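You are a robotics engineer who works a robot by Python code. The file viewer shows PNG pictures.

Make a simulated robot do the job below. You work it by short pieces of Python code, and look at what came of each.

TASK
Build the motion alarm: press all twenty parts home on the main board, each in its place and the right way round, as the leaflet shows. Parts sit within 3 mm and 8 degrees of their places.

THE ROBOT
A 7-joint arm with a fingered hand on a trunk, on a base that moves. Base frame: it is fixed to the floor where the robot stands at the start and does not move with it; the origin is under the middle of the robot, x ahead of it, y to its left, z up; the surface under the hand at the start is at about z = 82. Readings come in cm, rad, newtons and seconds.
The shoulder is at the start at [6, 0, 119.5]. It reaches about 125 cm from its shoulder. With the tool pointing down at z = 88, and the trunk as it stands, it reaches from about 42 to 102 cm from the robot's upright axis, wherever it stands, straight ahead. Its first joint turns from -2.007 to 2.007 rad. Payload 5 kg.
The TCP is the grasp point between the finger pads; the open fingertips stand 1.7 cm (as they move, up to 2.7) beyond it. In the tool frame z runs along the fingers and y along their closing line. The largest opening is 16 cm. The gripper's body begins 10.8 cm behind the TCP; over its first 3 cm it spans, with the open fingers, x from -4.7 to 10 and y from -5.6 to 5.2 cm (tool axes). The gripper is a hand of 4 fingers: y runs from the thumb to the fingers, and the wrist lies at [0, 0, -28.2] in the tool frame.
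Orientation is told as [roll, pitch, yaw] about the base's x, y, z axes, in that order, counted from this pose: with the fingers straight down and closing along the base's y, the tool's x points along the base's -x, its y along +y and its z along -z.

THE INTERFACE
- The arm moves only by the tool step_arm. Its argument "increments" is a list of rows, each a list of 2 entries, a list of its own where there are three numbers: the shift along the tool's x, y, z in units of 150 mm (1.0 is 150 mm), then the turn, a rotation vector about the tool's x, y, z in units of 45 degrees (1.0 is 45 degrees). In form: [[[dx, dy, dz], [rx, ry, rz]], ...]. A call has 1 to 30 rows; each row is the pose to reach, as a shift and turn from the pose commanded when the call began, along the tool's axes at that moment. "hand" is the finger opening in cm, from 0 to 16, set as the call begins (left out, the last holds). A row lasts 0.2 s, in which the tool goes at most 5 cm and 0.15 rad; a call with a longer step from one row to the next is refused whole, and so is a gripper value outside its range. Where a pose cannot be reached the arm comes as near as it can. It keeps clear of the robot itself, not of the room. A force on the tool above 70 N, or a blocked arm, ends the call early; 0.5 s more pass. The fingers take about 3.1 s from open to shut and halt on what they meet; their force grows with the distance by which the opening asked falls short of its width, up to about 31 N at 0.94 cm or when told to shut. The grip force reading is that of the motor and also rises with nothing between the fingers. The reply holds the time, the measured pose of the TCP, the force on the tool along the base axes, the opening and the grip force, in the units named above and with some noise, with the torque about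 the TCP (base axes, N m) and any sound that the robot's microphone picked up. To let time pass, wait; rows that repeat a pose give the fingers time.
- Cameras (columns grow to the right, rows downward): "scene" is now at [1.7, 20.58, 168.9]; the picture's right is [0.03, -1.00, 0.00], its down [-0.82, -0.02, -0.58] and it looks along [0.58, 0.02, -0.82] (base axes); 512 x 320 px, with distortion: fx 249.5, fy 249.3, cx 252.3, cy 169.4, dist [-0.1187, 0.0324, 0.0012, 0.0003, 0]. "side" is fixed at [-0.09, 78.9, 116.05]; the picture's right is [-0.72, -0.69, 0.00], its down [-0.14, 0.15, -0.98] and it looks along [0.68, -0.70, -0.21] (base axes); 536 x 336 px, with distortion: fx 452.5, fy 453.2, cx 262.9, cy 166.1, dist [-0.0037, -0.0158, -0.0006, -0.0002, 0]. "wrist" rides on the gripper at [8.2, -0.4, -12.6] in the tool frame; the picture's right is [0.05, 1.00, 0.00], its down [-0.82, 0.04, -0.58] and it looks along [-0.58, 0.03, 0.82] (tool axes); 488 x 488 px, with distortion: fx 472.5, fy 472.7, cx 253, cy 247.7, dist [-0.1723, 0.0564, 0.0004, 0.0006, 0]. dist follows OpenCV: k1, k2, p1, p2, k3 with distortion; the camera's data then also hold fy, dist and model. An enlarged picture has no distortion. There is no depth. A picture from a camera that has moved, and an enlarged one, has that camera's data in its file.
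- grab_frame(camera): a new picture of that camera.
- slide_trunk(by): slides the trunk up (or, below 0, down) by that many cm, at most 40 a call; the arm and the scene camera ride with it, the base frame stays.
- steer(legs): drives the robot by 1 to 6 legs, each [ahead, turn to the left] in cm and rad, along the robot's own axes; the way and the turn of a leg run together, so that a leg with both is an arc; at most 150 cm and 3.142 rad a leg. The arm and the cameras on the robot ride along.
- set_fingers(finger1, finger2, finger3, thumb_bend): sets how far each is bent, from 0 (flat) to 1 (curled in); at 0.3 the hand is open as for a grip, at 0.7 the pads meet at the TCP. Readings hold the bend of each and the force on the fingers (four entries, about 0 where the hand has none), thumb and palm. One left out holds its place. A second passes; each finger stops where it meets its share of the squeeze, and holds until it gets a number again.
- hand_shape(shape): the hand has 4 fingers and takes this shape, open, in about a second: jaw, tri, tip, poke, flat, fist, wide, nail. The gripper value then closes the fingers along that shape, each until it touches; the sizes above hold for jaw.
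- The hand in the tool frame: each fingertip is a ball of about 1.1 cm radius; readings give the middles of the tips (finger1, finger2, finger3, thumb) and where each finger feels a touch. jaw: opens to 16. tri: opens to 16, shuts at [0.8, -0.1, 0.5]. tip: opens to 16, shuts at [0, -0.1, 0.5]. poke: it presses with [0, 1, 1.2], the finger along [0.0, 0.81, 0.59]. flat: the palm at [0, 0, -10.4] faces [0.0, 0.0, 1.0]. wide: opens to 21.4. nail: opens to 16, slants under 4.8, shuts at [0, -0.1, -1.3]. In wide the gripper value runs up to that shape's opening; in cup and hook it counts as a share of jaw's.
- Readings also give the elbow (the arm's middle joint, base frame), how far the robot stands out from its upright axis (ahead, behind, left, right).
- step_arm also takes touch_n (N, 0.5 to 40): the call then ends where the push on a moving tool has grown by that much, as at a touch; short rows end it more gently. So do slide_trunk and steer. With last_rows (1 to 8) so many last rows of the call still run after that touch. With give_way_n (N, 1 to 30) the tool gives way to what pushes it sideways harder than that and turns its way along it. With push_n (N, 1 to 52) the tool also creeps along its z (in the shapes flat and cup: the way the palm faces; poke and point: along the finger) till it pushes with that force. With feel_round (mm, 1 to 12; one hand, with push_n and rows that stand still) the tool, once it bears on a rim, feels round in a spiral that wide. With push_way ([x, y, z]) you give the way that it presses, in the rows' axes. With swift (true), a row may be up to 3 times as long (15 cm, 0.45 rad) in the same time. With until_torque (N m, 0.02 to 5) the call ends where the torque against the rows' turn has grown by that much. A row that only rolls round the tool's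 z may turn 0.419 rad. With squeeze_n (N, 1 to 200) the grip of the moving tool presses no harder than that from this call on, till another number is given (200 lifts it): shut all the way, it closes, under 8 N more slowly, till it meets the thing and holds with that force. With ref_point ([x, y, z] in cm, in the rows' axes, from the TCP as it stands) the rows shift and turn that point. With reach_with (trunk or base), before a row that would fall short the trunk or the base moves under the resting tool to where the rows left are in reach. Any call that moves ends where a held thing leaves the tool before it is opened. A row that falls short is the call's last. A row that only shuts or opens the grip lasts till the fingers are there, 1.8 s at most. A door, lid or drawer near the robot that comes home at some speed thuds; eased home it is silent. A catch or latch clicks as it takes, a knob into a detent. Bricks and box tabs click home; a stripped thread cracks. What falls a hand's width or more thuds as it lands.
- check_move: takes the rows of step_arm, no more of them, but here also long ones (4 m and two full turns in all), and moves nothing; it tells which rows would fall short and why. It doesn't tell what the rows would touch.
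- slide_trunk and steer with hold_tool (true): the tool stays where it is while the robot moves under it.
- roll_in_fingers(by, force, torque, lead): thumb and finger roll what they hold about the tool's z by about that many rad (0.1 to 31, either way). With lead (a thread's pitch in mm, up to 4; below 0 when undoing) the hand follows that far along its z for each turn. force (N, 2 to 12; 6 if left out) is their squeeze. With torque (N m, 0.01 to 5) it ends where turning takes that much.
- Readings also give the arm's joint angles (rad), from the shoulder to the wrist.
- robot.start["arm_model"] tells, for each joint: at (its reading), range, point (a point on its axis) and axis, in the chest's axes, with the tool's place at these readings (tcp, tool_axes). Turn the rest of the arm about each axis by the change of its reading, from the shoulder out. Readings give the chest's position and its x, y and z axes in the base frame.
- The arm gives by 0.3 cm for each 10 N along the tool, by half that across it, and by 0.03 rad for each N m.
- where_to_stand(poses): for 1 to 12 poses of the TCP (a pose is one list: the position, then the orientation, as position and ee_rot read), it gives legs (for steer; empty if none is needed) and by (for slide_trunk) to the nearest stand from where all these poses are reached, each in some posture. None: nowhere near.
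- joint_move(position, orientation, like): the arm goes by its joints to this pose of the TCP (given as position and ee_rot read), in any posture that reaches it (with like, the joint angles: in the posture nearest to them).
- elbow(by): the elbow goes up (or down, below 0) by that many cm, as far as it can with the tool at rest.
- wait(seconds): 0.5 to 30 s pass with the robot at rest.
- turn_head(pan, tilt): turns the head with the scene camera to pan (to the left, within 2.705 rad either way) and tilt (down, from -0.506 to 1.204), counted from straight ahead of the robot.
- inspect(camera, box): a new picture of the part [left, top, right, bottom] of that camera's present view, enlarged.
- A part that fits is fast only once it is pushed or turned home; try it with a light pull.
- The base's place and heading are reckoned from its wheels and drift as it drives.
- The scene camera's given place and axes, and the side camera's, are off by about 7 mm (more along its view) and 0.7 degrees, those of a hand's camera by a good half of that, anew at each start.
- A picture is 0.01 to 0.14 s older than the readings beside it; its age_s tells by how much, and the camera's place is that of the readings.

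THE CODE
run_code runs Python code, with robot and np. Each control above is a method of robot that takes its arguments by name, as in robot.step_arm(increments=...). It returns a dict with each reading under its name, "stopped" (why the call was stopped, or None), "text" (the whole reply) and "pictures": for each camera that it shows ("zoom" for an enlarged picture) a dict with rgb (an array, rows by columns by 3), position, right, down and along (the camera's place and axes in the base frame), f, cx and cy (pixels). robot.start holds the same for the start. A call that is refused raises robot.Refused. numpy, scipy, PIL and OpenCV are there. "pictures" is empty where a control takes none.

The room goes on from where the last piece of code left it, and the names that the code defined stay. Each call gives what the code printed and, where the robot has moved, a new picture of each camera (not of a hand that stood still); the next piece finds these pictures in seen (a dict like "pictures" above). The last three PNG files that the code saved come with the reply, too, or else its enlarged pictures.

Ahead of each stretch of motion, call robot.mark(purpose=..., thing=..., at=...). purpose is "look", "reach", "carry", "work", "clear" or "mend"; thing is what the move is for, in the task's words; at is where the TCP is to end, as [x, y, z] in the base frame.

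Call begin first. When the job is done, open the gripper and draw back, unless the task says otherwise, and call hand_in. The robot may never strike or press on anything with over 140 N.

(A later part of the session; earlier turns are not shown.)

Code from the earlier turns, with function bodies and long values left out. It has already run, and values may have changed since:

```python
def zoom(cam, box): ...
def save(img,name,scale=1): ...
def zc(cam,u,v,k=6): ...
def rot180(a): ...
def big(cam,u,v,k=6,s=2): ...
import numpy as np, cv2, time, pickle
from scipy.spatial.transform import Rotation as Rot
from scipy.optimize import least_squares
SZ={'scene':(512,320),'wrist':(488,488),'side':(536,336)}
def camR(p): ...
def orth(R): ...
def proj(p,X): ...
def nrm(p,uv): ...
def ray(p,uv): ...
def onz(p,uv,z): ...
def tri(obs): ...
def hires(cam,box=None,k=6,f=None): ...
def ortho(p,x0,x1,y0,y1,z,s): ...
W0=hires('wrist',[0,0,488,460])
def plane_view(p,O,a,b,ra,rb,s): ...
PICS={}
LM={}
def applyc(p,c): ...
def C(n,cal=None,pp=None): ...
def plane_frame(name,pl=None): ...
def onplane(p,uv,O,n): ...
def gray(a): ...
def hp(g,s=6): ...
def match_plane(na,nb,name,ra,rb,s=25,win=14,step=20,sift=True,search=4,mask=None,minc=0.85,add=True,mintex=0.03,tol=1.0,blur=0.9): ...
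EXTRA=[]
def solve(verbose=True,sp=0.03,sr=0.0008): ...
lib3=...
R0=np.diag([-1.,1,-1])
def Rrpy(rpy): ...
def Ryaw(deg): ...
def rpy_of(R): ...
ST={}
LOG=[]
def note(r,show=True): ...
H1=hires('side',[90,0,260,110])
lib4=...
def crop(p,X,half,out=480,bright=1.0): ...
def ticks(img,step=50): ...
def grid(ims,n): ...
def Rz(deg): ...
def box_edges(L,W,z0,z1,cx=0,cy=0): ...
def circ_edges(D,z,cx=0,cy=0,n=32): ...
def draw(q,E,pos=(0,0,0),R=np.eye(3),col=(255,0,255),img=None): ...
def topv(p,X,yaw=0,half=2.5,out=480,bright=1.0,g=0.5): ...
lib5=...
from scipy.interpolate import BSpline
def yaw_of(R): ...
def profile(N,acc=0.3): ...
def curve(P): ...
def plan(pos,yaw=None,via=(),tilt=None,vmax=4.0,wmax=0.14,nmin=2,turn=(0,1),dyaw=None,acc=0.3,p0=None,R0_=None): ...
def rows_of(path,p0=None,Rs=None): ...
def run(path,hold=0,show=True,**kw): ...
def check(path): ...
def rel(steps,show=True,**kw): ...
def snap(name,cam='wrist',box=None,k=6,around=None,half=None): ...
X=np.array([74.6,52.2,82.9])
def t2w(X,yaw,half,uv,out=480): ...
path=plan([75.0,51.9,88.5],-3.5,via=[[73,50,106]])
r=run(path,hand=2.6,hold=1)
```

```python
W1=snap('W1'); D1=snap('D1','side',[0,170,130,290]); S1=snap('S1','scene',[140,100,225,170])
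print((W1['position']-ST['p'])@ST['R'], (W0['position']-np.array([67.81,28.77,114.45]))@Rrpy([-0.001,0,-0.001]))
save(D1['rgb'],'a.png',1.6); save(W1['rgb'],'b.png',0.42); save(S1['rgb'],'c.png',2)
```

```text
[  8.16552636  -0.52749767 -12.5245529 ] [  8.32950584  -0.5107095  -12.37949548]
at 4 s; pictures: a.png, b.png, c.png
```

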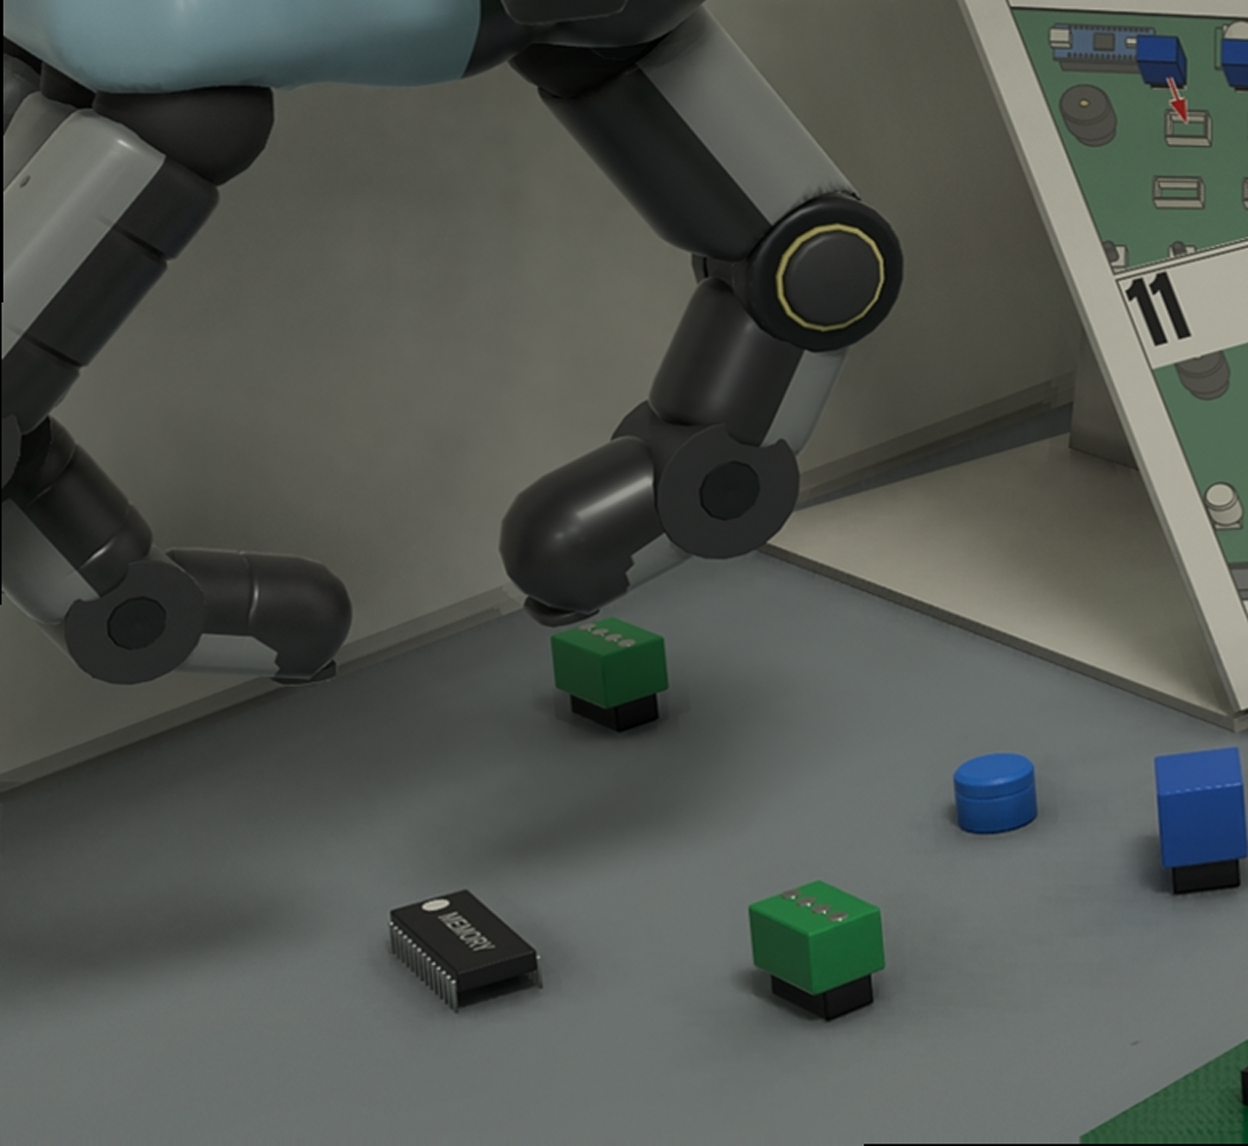

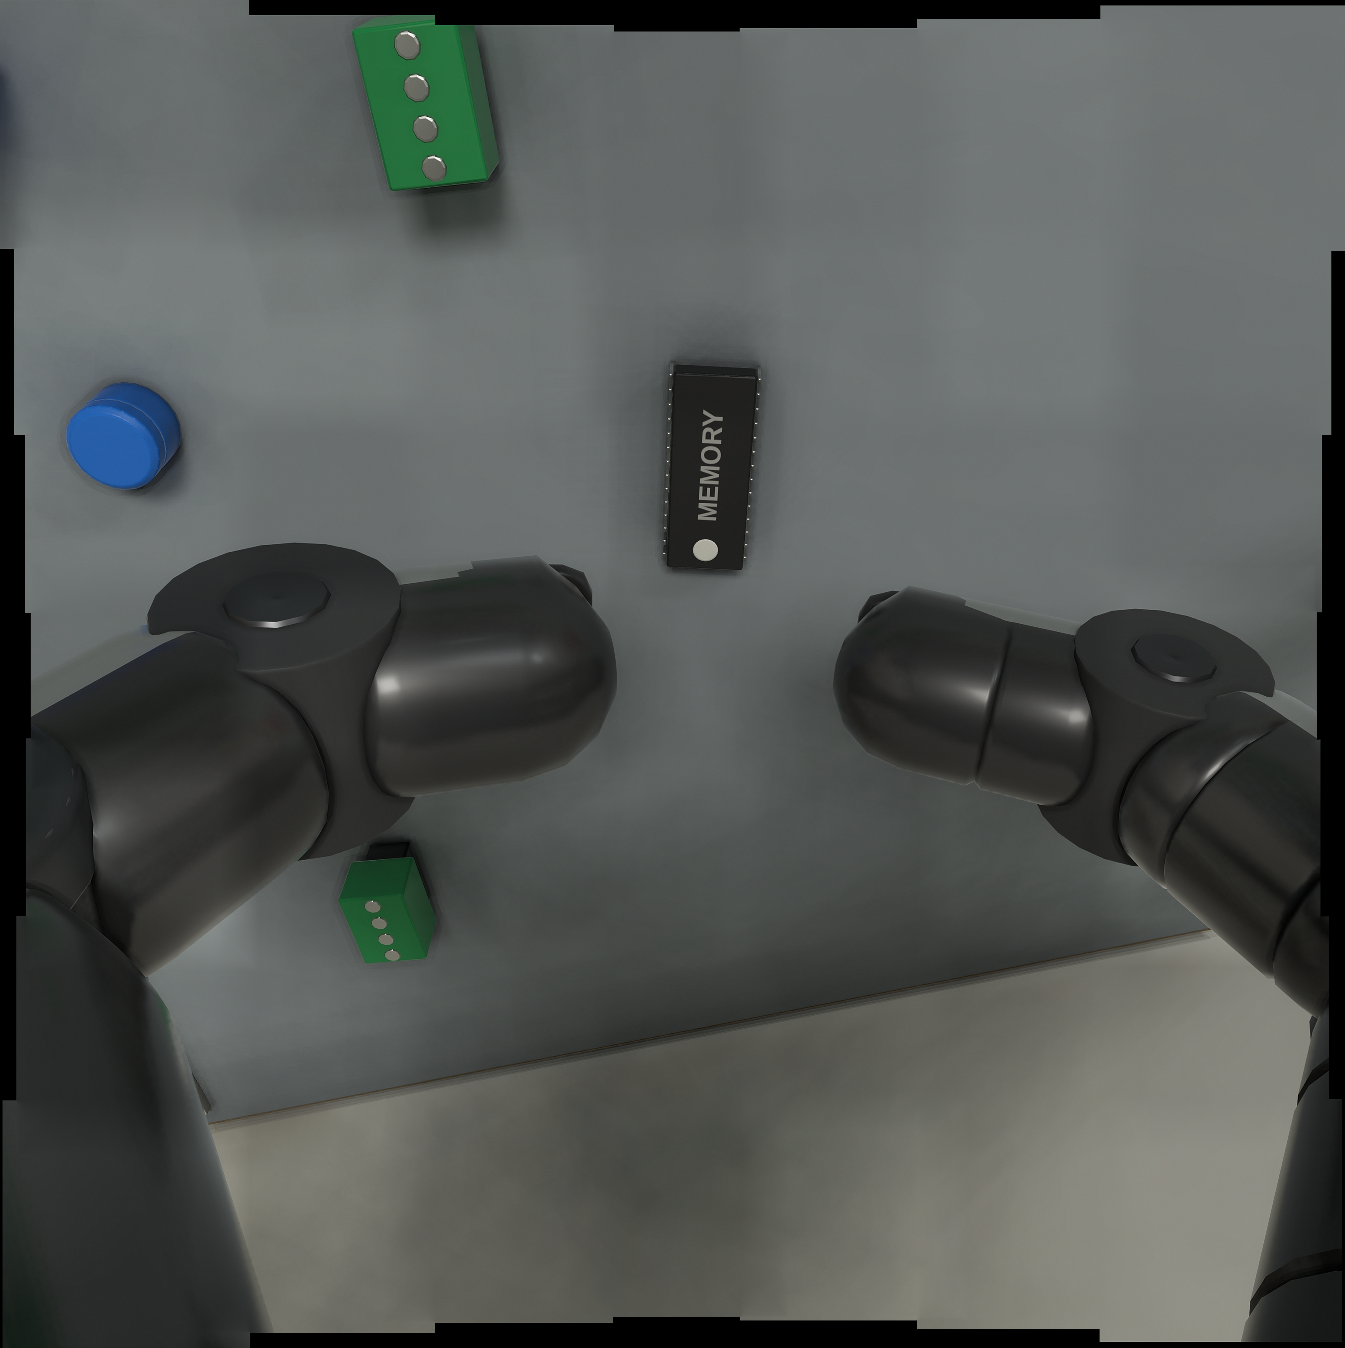

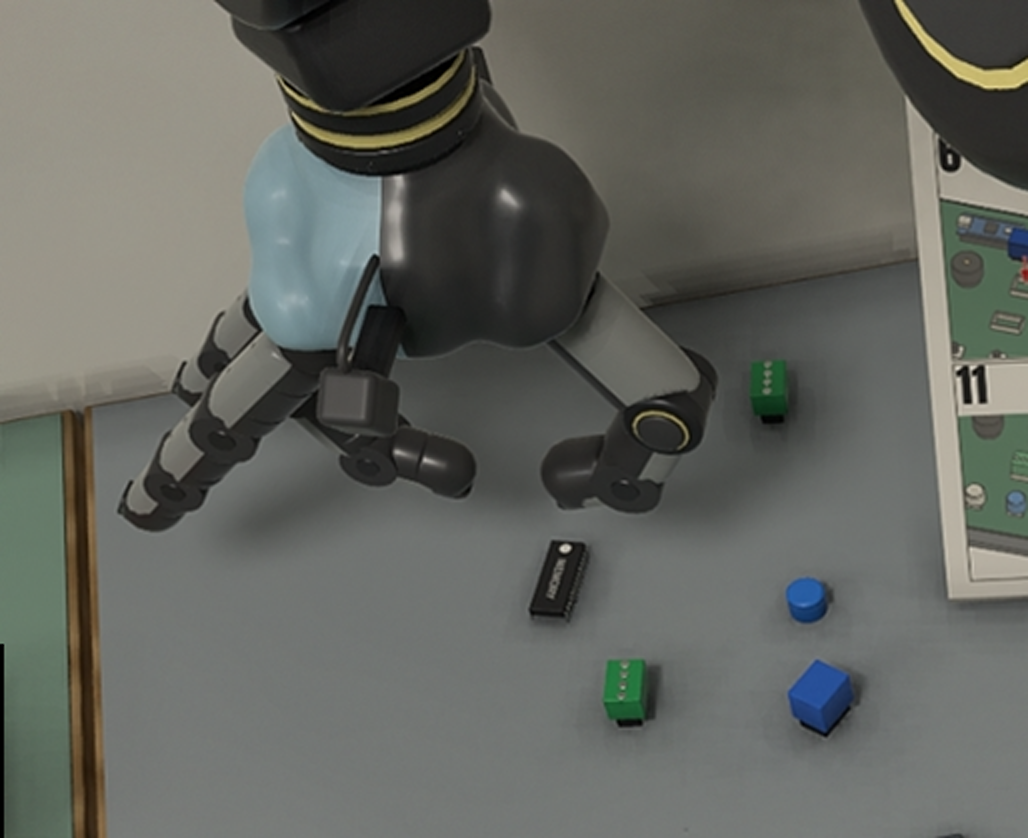

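```python
AM=robot.start['arm_model']
def fk(r):
    q=np.array(r['joint angles'])-np.array(AM['at']); T=np.eye(4)
    for i in range(7):
        ax=np.array(AM['axis'][i]); ax/=np.linalg.norm(ax); R=Rot.from_rotvec(ax*q[i]).as_matrix(); pt=np.array(AM['point'][i])
        M=np.eye(4); M[:3,:3]=R; M[:3,3]=pt-R@pt; T=T@M
    Rc=np.array(r['chest axes']).T
    p=Rc@(T[:3,:3]@np.array(AM['tcp'])+T[:3,3])+np.array(r['chest position']); R=Rc@T[:3,:3]@np.array(AM['tool_axes']).T
    return p,orth(R)
for r_,w in [(robot.start,W0),(LOG[0],W0),(LOG[1],W1),(LOG[1],ST['r']['pictures']['wrist'])]:
    p,R=fk(r_); Rt=Rrpy(r_['ee_rot'])
    print('fk',p.round(2),np.degrees(rpy_of(R)).round(2),'read',r_['position'],np.degrees(r_['ee_rot']).round(2),'cam',w['position'],((w['position']-r_['position'])@Rt).round(2),((w['position']-p)@R).round(2))
    print((camR(w)@Rt).round(4).ravel(),(camR(w)@R).round(4).ravel())
print(seen['wrist']['position'],seen['scene']['position'],S1['position'])
for i in range(3): print(robot.grab_frame(camera='wrist')['pictures']['wrist']['position'])
X=np.array([75.0,51.9,82.66])
save(grid([topv(n,X,0,3,bright=1.4) for n in ('S0','W0','W1')],3),'a.png')
```

```text
Traceback (most recent call last):
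  File "code13", line 10, in <module>
    for r_,w in [(robot.start,W0),(LOG[0],W0),(LOG[1],W1),(LOG[1],ST['r']['pictures']['wrist'])]:
                                                                  ~~~~~~~~~~~~~~~~~~~^^^^^^^^^
KeyError: 'wrist'
at 4 s; pictures: none, as the robot has not moved
```

```python
for r_,w in [(robot.start,W0),(LOG[0],W0),(LOG[1],W1),(LOG[1],seen['wrist'])]:
    p,R=fk(r_); Rt=Rrpy(r_['ee_rot'])
    print('fk',p.round(2),np.degrees(rpy_of(R)).round(2),'read',r_['position'],np.degrees(r_['ee_rot']).round(2),'cam',w['position'],((w['position']-r_['position'])@Rt).round(2),((w['position']-p)@R).round(2))
    print((camR(w)@Rt).round(4).ravel(),(camR(w)@R).round(4).ravel())
print(seen['wrist']['position'],seen['scene']['position'],S1['position'])
for i in range(3): print(robot.grab_frame(camera='wrist')['pictures']['wrist']['position'])
X=np.array([75.0,51.9,82.66])
save(grid([topv(n,X,0,3,bright=1.4) for n in ('S0','W0','W1')],3),'a.png')
```

```text
fk [ 67.79  28.74 114.47] [0.02 0.01 0.01] read [67.81, 28.77, 114.45] [-0.06  0.   -0.06] cam [ 59.48  28.28 126.83] [  8.33  -0.51 -12.38] [  8.31  -0.46 -12.35]
[ 0.0533  0.9986 -0.0023 -0.8157  0.0422 -0.5769 -0.5761  0.0326  0.8168] [ 0.0522  0.9987 -0.001  -0.8156  0.0421 -0.5771 -0.5763  0.0308  0.8167]
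fk [ 67.85  28.62 114.47] [ 0.02  0.01 -0.11] read [67.81, 28.78, 114.45] [-0.06  0.   -0.06] cam [ 59.48  28.28 126.83] [  8.33  -0.52 -12.38] [  8.37  -0.35 -12.35]
[ 0.0533  0.9986 -0.0023 -0.8157  0.0422 -0.5769 -0.5761  0.0326  0.8168] [ 0.0542  0.9986 -0.001  -0.8155  0.0437 -0.5771 -0.5762  0.032   0.8167]
fk [75.01 51.9  88.47] [ 0.01 -0.17 -3.57] read [74.93, 51.95, 88.46] [ 0.   -0.17 -3.61] cam [ 66.71  51.94 100.96] [  8.17  -0.53 -12.52] [  8.25  -0.47 -12.52]
[ 0.0492  0.9988  0.0013 -0.8161  0.041  -0.5766 -0.5759  0.0274  0.817 ] [ 0.0485  0.9988  0.0014 -0.8161  0.0405 -0.5766 -0.5759  0.0269  0.817 ]
fk [75.01 51.9  88.47] [ 0.01 -0.17 -3.57] read [74.93, 51.95, 88.46] [ 0.   -0.17 -3.61] cam [ 66.71  51.94 100.96] [  8.17  -0.53 -12.52] [  8.25  -0.47 -12.52]
[ 0.0492  0.9988  0.0013 -0.8161  0.041  -0.5766 -0.5759  0.0274  0.817 ] [ 0.0485  0.9988  0.0014 -0.8161  0.0405 -0.5766 -0.5759  0.0269  0.817 ]
[ 66.71  51.94 100.96] [  1.7  20.6 168.9] [  1.7  20.6 168.9]
[ 66.71  51.94 100.96]
[ 66.71  51.94 100.96]
[ 66.71  51.94 100.96]
at 4 s; pictures: a.png
```

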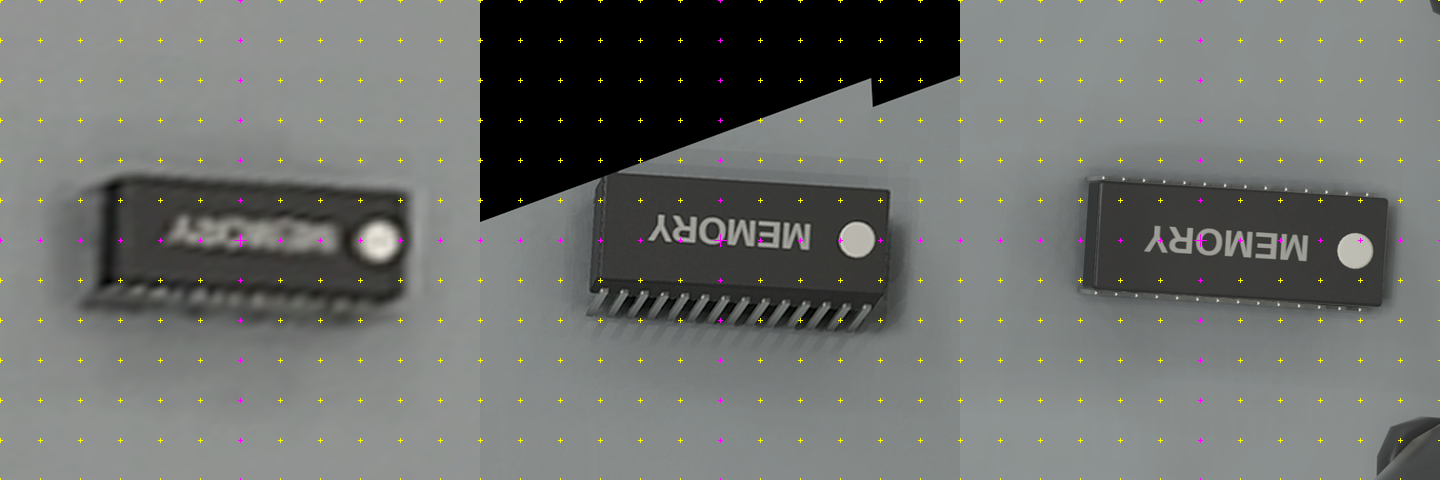

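```python
lib6 = r'''
from scipy.ndimage import map_coordinates
def samp(E,step=0.08,trim=0.06):
    """segments -> points and tangents"""
    P=[];T=[]
    for a,b in E:
        a=np.asarray(a,float); b=np.asarray(b,float); L=np.linalg.norm(b-a)
        n=max(1,int(L/step)); t=np.linspace(trim,1-trim,n) if n>1 else np.array([0.5])
        P.append(a+(b-a)*t[:,None]); T.append(np.tile((b-a)/L,(n,1)))
    return np.vstack(P),np.vstack(T)
def seg(a,b,n=20,trim=0.08):
    a=np.asarray(a,float); b=np.asarray(b,float); t=np.linspace(trim,1-trim,n)
    return a+(b-a)*t[:,None],np.tile((b-a)/np.linalg.norm(b-a),(n,1))
def cat(L): return np.vstack([l[0] for l in L]),np.vstack([l[1] for l in L])
def rect(c,R,L,W,sides=(0,1,2,3),n=20,trim=0.08):
    k=np.array([[L/2,W/2,0],[-L/2,W/2,0],[-L/2,-W/2,0],[L/2,-W/2,0]])@R.T+c
    return cat([seg(k[i],k[(i+1)%4],n,trim) for i in sides])
def circ(c,R,D,a0=0,a1=360,n=48):
    t=np.radians(np.linspace(a0,a1,n,endpoint=False))
    return c+D/2*np.stack([np.cos(t),np.sin(t),0*t],1)@R.T, np.stack([-np.sin(t),np.cos(t),0*t],1)@R.T
def sil(c,r,cam,toward,span=70,n=30):
    d=c-cam['position']; L=np.linalg.norm(d); d/=L; a=toward-d*(toward@d); a/=np.linalg.norm(a); b=np.cross(d,a)
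    return circ(c-d*r*r/L,np.stack([a,b,d],1),2*r*np.sqrt(1-r*r/L/L),-span,span,n)
def findedges(q,P,T,rng,blur=1.0,sign=0):
    uv=proj(q,P); t=proj(q,P+T*0.01)-uv; t/=np.linalg.norm(t,axis=1,keepdims=True); nn=np.stack([t[:,1],-t[:,0]],1)
    pxcm=q['f']/np.linalg.norm(P.mean(0)-q['position']); m=max(2.0,rng*pxcm)
    s=np.arange(-m-3,m+3.01,0.5); prof=0
    lo=np.maximum(np.floor(uv.min(0)-m-10).astype(int),0); hi=np.ceil(uv.max(0)+m+10).astype(int)
    sub=q['rgb'][lo[1]:max(hi[1],lo[1]+2),lo[0]:max(hi[0],lo[0]+2)]
    if sub.size==0: return uv,nn,np.zeros(len(uv)),pxcm
    img=np.sqrt(cv2.GaussianBlur(sub.astype(np.float32),(0,0),blur)+4)
    for o in (-2,-1,0,1,2):
        g=uv[:,None]+nn[:,None]*s[None,:,None]+t[:,None]*o-lo
        prof=prof+np.stack([map_coordinates(img[...,c],[g[...,1],g[...,0]],order=1,mode='nearest') for c in range(3)],-1)
    d=(prof[:,2:]-prof[:,:-2])/5; G=np.linalg.norm(d,axis=-1); s=s[1:-1]
    if sign: G=G*(np.sign(d.sum(-1))==sign)
    pk=(G[:,1:-1]>=G[:,2:])&(G[:,1:-1]>=G[:,:-2])
    sc=G[:,1:-1]*pk*np.exp(-0.5*(s[1:-1]/m)**2*1.5)*(abs(s[1:-1])<=m)
    j=sc.argmax(1)+1; i=np.arange(len(j)); a,b,c=G[i,j-1],G[i,j],G[i,j+1]
    off=s[j]+0.5*np.clip(0.5*(a-c)/np.minimum(a-2*b+c,-1e-9),-.5,.5)
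    return uv+nn*off[:,None],nn,np.where(sc.max(1)>0,b,0),pxcm
def efit(pics,model,x0,free=None,rngs=(0.2,0.1,0.05,0.03),show=None,half=2.5,prior=None,ming=0.06,bright=1.4,out=480,quiet=False):
    cams=[C(p) if isinstance(p,str) else p for p in pics]; x=np.array(x0,float)
    free=list(range(len(x))) if free is None else list(free); xs=x.copy()
    for rng in rngs:
        obs=[findedges(q,*model(x,q),rng) for q in cams]
        def res(v):
            y=x.copy(); y[free]=v; o=[]
            for q,(uv,nn,g,pc) in zip(cams,obs):
                o.append(np.sum((proj(q,model(y,q)[0])-uv)*nn,1)*(g>ming)/max(0.7,pc*rng*0.12))
            if prior: o.append([(y[i]-xs[i])/sd for i,sd in prior.items()])
            return np.concatenate(o)
        r=least_squares(res,x[free],loss='cauchy',f_scale=1.0); x[free]=r.x
    ims=[]; st=[]
    for q,(uv,nn,g,pc) in zip(cams,obs):
        P,T=model(x,q); e=np.sum((proj(q,P)-uv)*nn,1); ok=(g>ming)&(abs(e)<max(1.0,pc*0.015)); st.append(round(float(ok.mean()),2))
        if show is not None:
            c=crop(q,(P.min(0)+P.max(0))/2,half,out,bright); im=c['rgb'].copy()
            for u,k in zip(proj(c,P),ok): cv2.circle(im,tuple(np.round(u*16).astype(int).tolist()),14,(255,0,255) if k else (255,255,0),-1,cv2.LINE_AA,4)
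            show.append(ticks(im))
    if not quiet: print('fit',x.round(3),'inliers',st)
    return x
def m_rect(x,q): return rect(x[:3],Rz(x[3]),x[4],x[5])
def m_circ(x,q): return circ(x[:3],np.eye(3),x[3])
def m_chip(x,q):
    R=Rz(x[3]); return cat([rect(x[:3],R,x[4],x[5]),circ(x[:3]+R@[x[6],0,0.0],R,x[7],n=40)])
'''
open('lib6.py','w').write(lib6); exec(lib6)
ims=[]
chip0=efit(['W0','D0','S0'],m_chip,[75.33,51.97,82.66,-3.2,3.55,1.3,1.38,0.44],rngs=(0.08,0.05,0.03),show=ims)
c1=efit(['W1'],m_chip,chip0+[0.22,-0.1,0,0,0,0,0,0],free=[0,1,2,3],rngs=(0.08,0.05,0.03),show=ims)
def m_balls(x,q):
    ty=ST['R'][:,1]; return cat([sil(x[:3],x[6],q,-ty,60),sil(x[3:6],x[7],q,ty,60)])
tips=np.array(ST['r']['fingertips']); tw=ST['p']+tips@ST['R'].T; print(tw[1],tw[3])
b=efit(['W1','D1','S1'],m_balls,[*tw[1],*tw[3],1.1,1.1],rngs=(0.5,0.3,0.15,0.05,0.03),show=ims,half=4)
print((b[:3]-ST['p'])@ST['R'],(b[3:6]-ST['p'])@ST['R'])
save(grid(ims,4),'a.png',0.8)
```

```text
fit [75.322 51.991 82.653 -3.271  3.532  1.299  1.389  0.447] inliers [0.98, 0.86, 0.8]
fit [75.406 51.844 82.908 -2.95   3.532  1.299  1.389  0.447] inliers [0.85]
[75.08176113 54.25501817 89.68002451] [74.75043084 49.48641801 89.82993384]
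fit [75.061 54.488 89.323 74.739 49.501 89.532  1.072  1.271] inliers [0.83, 0.87, 0.15]
[ 0.02674496  2.54152707 -0.86313874] [ 0.03364675 -2.45660467 -1.07253475]
at 4 s; pictures: a.png
```

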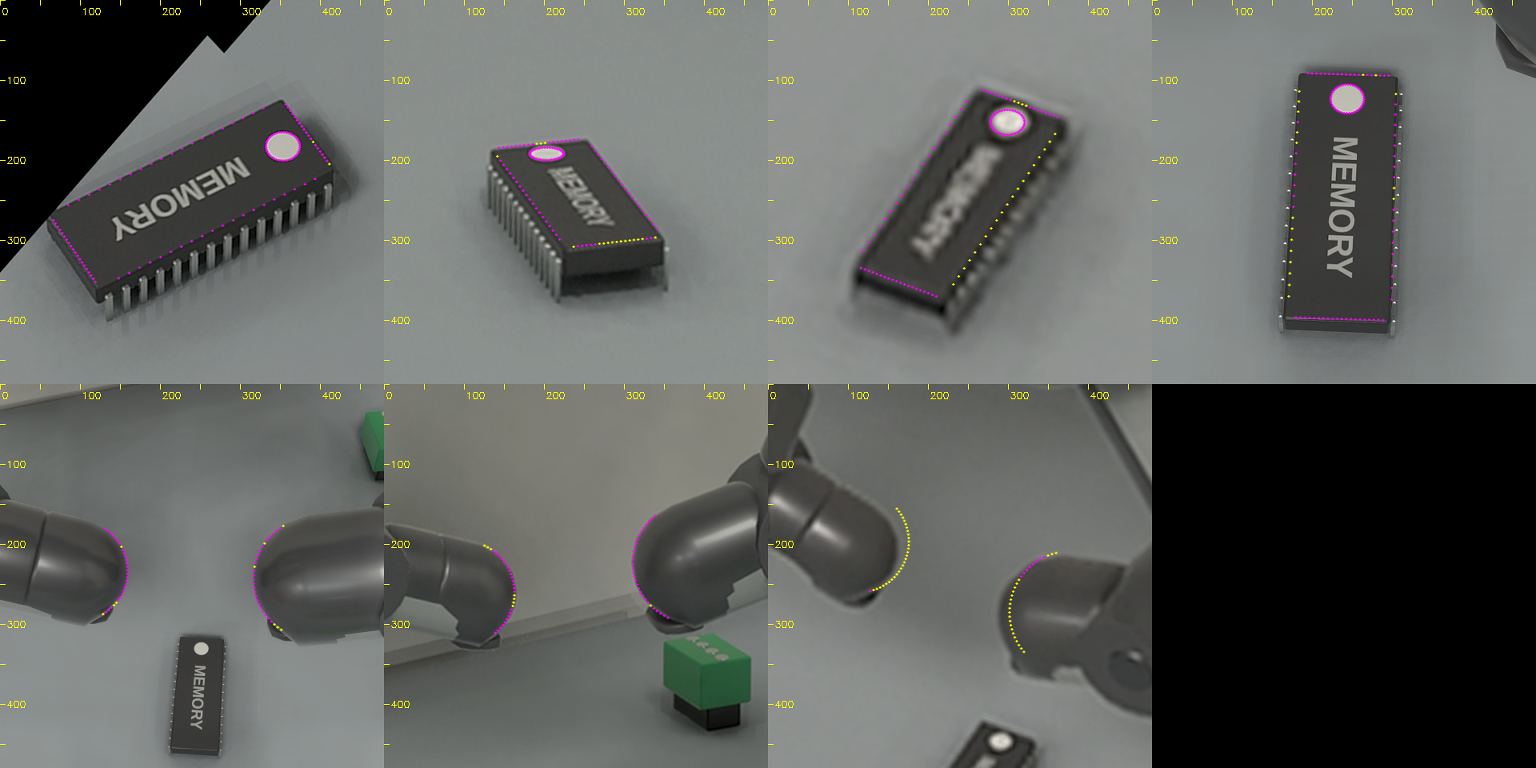

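```python
LMP={}
def ex_prior(cal,pl,cs):
    o=[]
    for k,(X0,sd) in LMP.items():
        X,_=tri([(cs[n],uv) for n,uv in LM[k].items()]); o.append((X-X0)/sd)
    return np.concatenate(o) if o else np.zeros(0)
EXTRA[:]=[ex_prior]
def add_balls(tag,names,offs={},show=None,which=(1,3),span=60):
    p=PICS[names[0]]; tw=p['tcp']+p['tips']@p['Rt'].T; ty=p['Rt'][:,1]
    for i,sg,rad in [(1,-1,1.075),(3,1,1.27)]:
        if i not in which: continue
        o={}
        for n in names:
            q=C(n); d=tw[i]-q['position']; d/=np.linalg.norm(d); a=np.cross(d,[0,0,1.]); a/=np.linalg.norm(a); b_=np.cross(d,a)
            X0=tw[i]+np.array(offs.get(n,[0,0,0]))
            x=efit([q],lambda x,q:sil(X0+x[0]*a+x[1]*b_,x[2],q,sg*ty,span),[0,0,rad],rngs=(0.3,0.15,0.06,0.03),prior={2:0.01},show=show,half=2,out=240)
            o[n]=proj(q,X0+x[0]*a+x[1]*b_)
        LM[tag+str(i)]=o; LMP[tag+str(i)]=(tw[i],0.05)
ims=[]
add_balls('ball1_',['W1','D1','S1'],{'W1':[0,0.1,-0.3],'D1':[0,0.1,-0.3],'S1':[0,0.5,-0.3]},ims)
for nm,dx in [('dot1',chip0[6]),('end1',-1.5)]:
    LM[nm]={n:proj(C(n),chip0[:3]+Rz(chip0[3])@[dx,0,0]) for n in ['W0','D0','S0','S1']}
    LM[nm]['S1']=proj(C('S1'),chip0[:3]+Rz(chip0[3])@[dx,0,0])
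    LM[nm]['W1']=proj(C('W1'),c1[:3]+Rz(c1[3])@[dx,0,0])
save(grid(ims,6),'a.png')
save(grid([topv(n,[68.7,48.4,83.75],0,2,bright=1.4) for n in ('W0','D0','W1')]+[topv(n,[84.6,45.3,83.75],0,2,bright=1.4) for n in ('W0','D0','W1')],3),'b.png')
```

```text
fit [-0.14   0.023  1.074] inliers [0.87]
fit [-0.029  0.084  1.005] inliers [1.0]
fit [-0.024  0.368  1.079] inliers [0.87]
fit [ 0.085 -0.014  1.27 ] inliers [0.8]
fit [ 0.087 -0.006  1.27 ] inliers [0.97]
fit [0.239 0.275 1.269] inliers [0.97]
at 4 s; pictures: a.png, b.png
```

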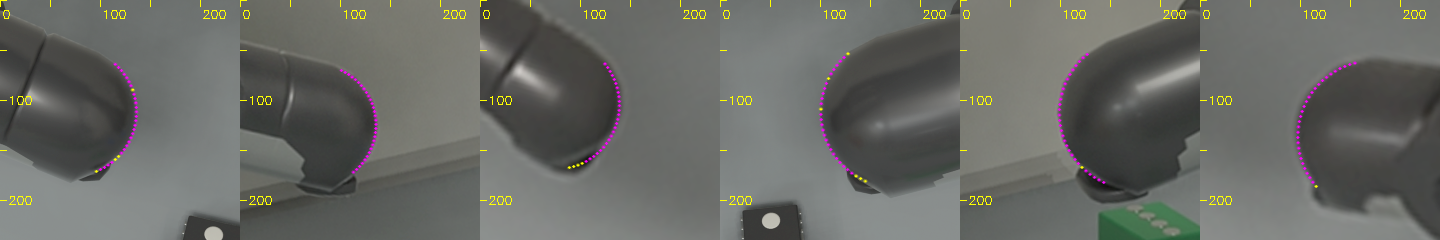

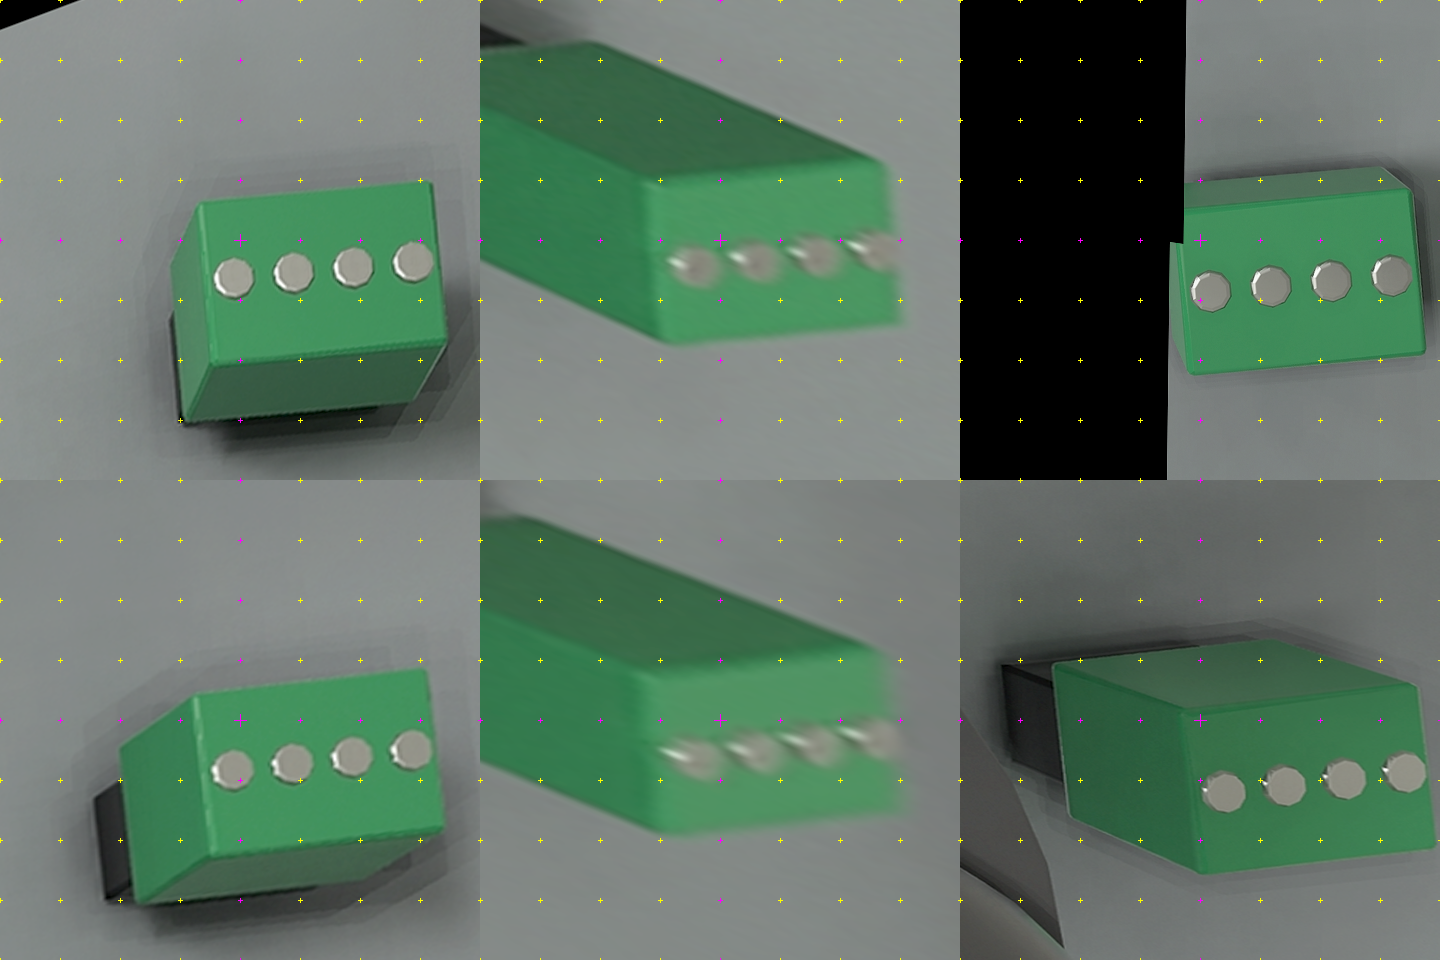

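```python
def addlm(name,X,half,d,yaw=0): LM[name]={n:proj(C(n),t2w(X,yaw,half,uv)) for n,uv in d.items()}
A=[68.7,48.4,83.75]; B=[84.6,45.3,83.75]
addlm('tA1',A,2,dict(W0=(433,182),D0=(407,160),W1=(451,188)))
addlm('tA2',A,2,dict(W0=(447,343),D0=(424,324),W1=(466,353)))
addlm('tA3',A,2,dict(W0=(213,367),D0=(182,345),W1=(229,375)))
addlm('tB1',B,2,dict(W0=(429,188),D0=(408,168),W1=(457,205)))
addlm('tB3',B,2,dict(W0=(207,378),D0=(180,355),W1=(240,394)))
solve(sp=0.08,sr=0.002)
ims=[]
x0=[*LM_X] if False else None
d,_=tri([(C(n),uv) for n,uv in LM['dot1'].items()])
c0=[*(d-Rz(-3.2)@[1.389,0,0]),-3.2,3.54,1.3,1.389,0.447]
chip0=efit(['W1','W0','D0'],m_chip,c0,rngs=(0.05,0.03),show=ims)
save(grid(ims,3),'a.png')
```

```text
('S0', 'D0', 'leaf', 695, np.float64(0.0084))
('W0', 'D0', 'leaf', 514, np.float64(0.0049))
('W0', 'S0', 'leaf', 394, np.float64(0.0075))
('S0', 'D0', 'board', 883, np.float64(0.0101))
('dot1', array([77.07, 51.69, 82.91]), array([0.015, 0.013, 0.012, 0.038, 0.005]))
('ball1_1', array([75.02, 54.32, 89.67]), array([0.049, 0.015, 0.045]))
('ball1_3', array([74.8 , 49.42, 89.84]), array([0.036, 0.017, 0.021]))
('end1', array([74.19, 51.86, 82.92]), array([0.009, 0.019, 0.009, 0.041, 0.025]))
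('tA1', array([70.7 , 48.77, 83.87]), array([0.012, 0.012, 0.005]))
('tA2', array([70.81, 47.42, 83.89]), array([0.009, 0.009, 0.003]))
('tA3', array([68.86, 47.23, 83.86]), array([0.002, 0.   , 0.002]))
('tB1', array([86.53, 45.56, 83.89]), array([0.007, 0.023, 0.018]))
('tB3', array([84.7 , 43.99, 83.88]), array([0.017, 0.007, 0.014]))
scene [-0.1183 -1.0725  0.7574  0.0067  0.0163 -0.0007] sd [0.2636 0.218  0.3446 0.0018 0.002  0.0027]
side [-0.1096  0.3571  0.268  -0.0016  0.0131  0.0059] sd [0.2729 0.0693 0.2696 0.0005 0.0033 0.0009]
wrist [-0.041   0.2203 -0.1096 -0.0083 -0.0067 -0.0024] sd [0.093  0.083  0.1192 0.002  0.0029 0.0031]
{'leaf': array([-0.09296841,  0.57914872, 84.05927102]), 'board': np.float64(83.69654152151267), 'table': np.float64(82.0)} cost 34.675020271333395
S1 [-0.0098 -0.0087  0.0043  0.0001 -0.0001  0.0009]
W0 [ 0.0266  0.0415 -0.0174 -0.     -0.0027  0.0001]
W1 [-0.0283 -0.0323  0.0154 -0.0005  0.002  -0.0003]
fit [75.674 51.778 82.906 -3.602  3.521  1.333  1.398  0.443] inliers [0.93, 0.78, 0.74]
at 4 s; pictures: a.png
```

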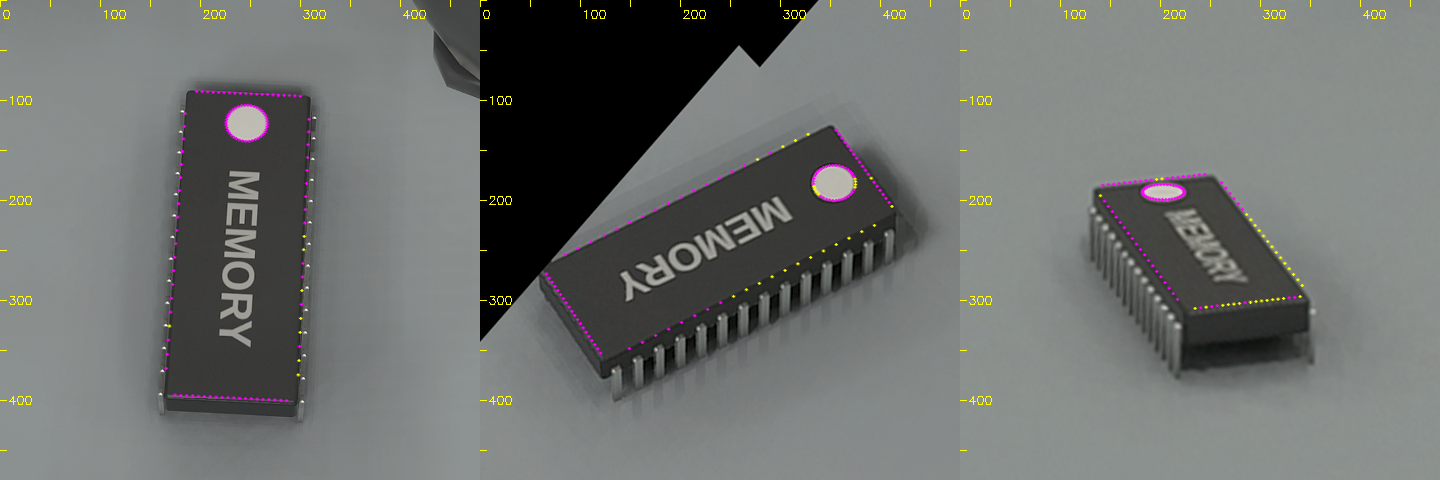

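```python
robot.mark(purpose='reach',thing='memory chip',at=[75.66,51.78,82.4])
r=run(plan([75.66,51.78,82.95],-3.6,via=[[75.66,51.78,85.5]],vmax=2.0))
r=rel([[0,0,-0.12*i] for i in range(1,9)],touch_n=2)
W2=snap('W2',around=[75.66,51.78,83],half=3.5); D2=snap('D2','side',around=[75.66,51.78,83],half=6)
X=[75.66,51.78,83]
save(np.hstack([crop('W2',X,2.6,720,1.5)['rgb'],crop('D2',X,3.2,720,1.5)['rgb']]),'a.png')
```

```text
t 5.7 p [75.69, 51.78, 83.04] rpy [ 0.   -0.06 -3.61] F [0.9, 1.4, 0.0] T [-0.04, 0.0, -0.05] w 2.52 g 0.0 ff [0.0, 0.0, 0.1, 0.0, 0.0, 0.0] tips [-0.01, 2.31, -1.22] [0.02, -2.47, -1.37] stop None {"joints allow a turn about the tool's z of": [4.189, -2.618]}
t 7.7 p [75.79, 51.72, 82.04] rpy [-0.11  0.34 -3.67] F [-0.8, 0.0, -0.5] T [0.03, -0.01, 0.01] w 2.52 g 0.1 ff [0.0, 0.0, 0.1, 0.1, 0.0, 0.1] tips [-0.01, 2.31, -1.22] [0.02, -2.47, -1.37] stop None {"joints allow a turn about the tool's z of": [4.189, -2.618]}
at 8 s; pictures: scene, wrist, side, a.png
```

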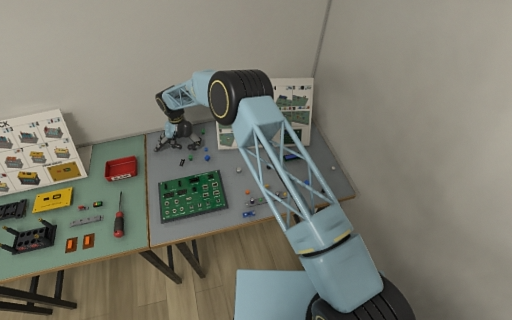

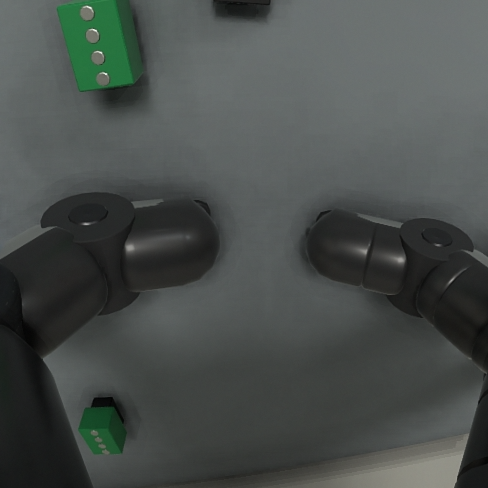

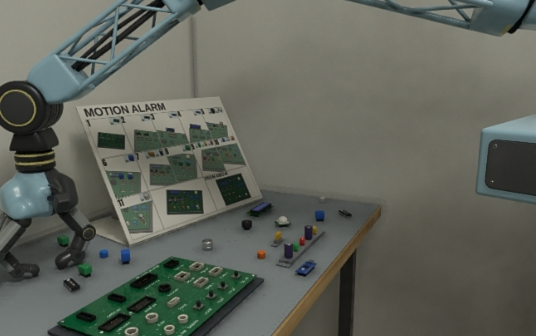

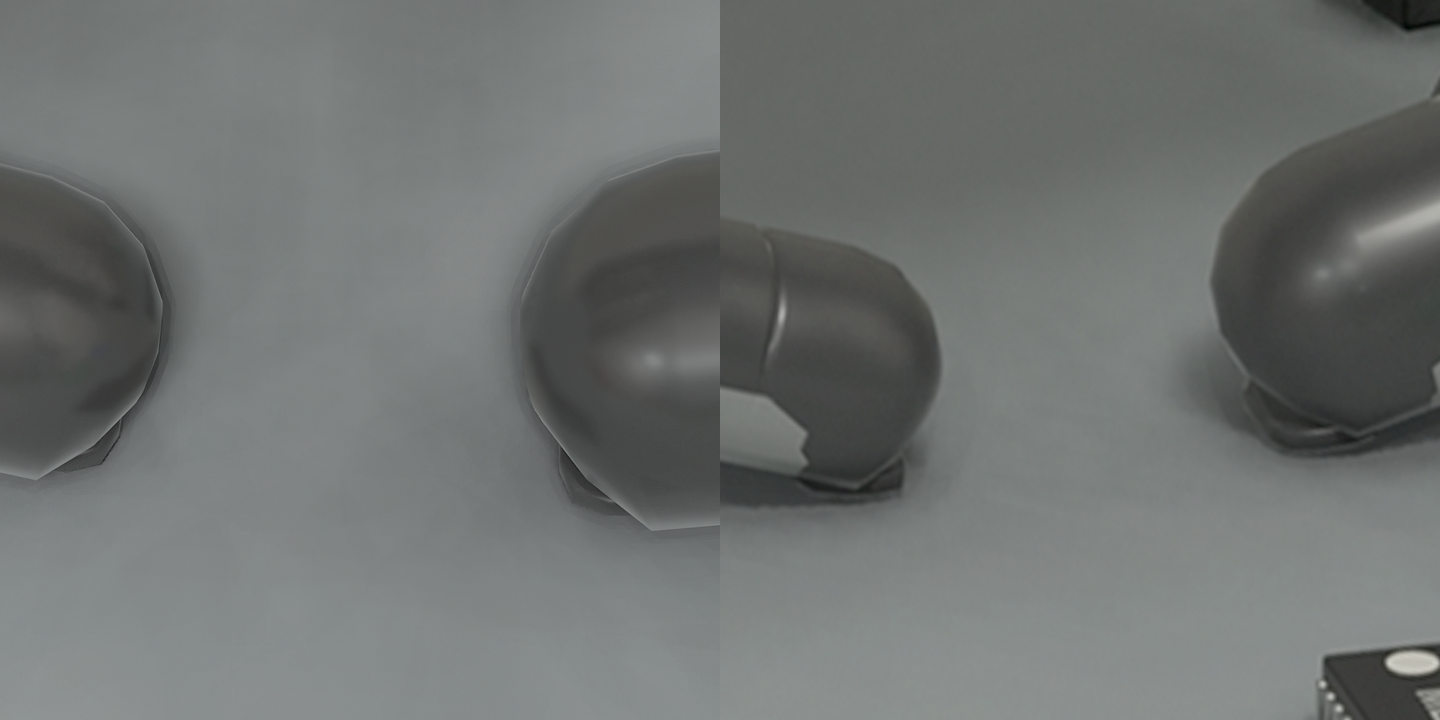

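```python
print(LOG[-2]['text'][-300:]); print(LOG[-1]['text'][-300:])
S2=snap('S2','scene',[140,100,350,235]); D2=snap('D2','side',[0,190,380,336])
O,a,b,n=plane_frame('table'); O=np.array([0,0,82.9])
save(np.hstack([plane_view(C(p),O,a,b,(-68,-28),(-90,-34),16) for p in ('S0','S2')]),'a.png')
save(D2['rgb'],'b.png',0.68)
```

```text
the tool's z of: [4.189, -2.618]
trunk travel left (down, up): [-55.0, 44.0]
robot x, y, heading: [0.49, -0.13, 0.004]
stands out: [82.4, 31.0, 65.9, 35.0]
chest position: [0.02, 0.04, 119.53]
chest axes: [[1.0, 0.0, -0.0001], [0.0, 1.0, -0.0003], [0.0001, 0.0003, 1.0]]
head pan, tilt: [0.03, 0.958]
the tool's z of: [4.189, -2.618]
trunk travel left (down, up): [-55.0, 44.0]
robot x, y, heading: [0.49, -0.13, 0.004]
stands out: [82.6, 31.0, 65.9, 35.0]
chest position: [0.01, 0.04, 119.53]
chest axes: [[1.0, 0.0, -0.0001], [0.0, 1.0, -0.0004], [0.0001, 0.0004, 1.0]]
head pan, tilt: [0.03, 0.958]
at 8 s; pictures: a.png, b.png
```

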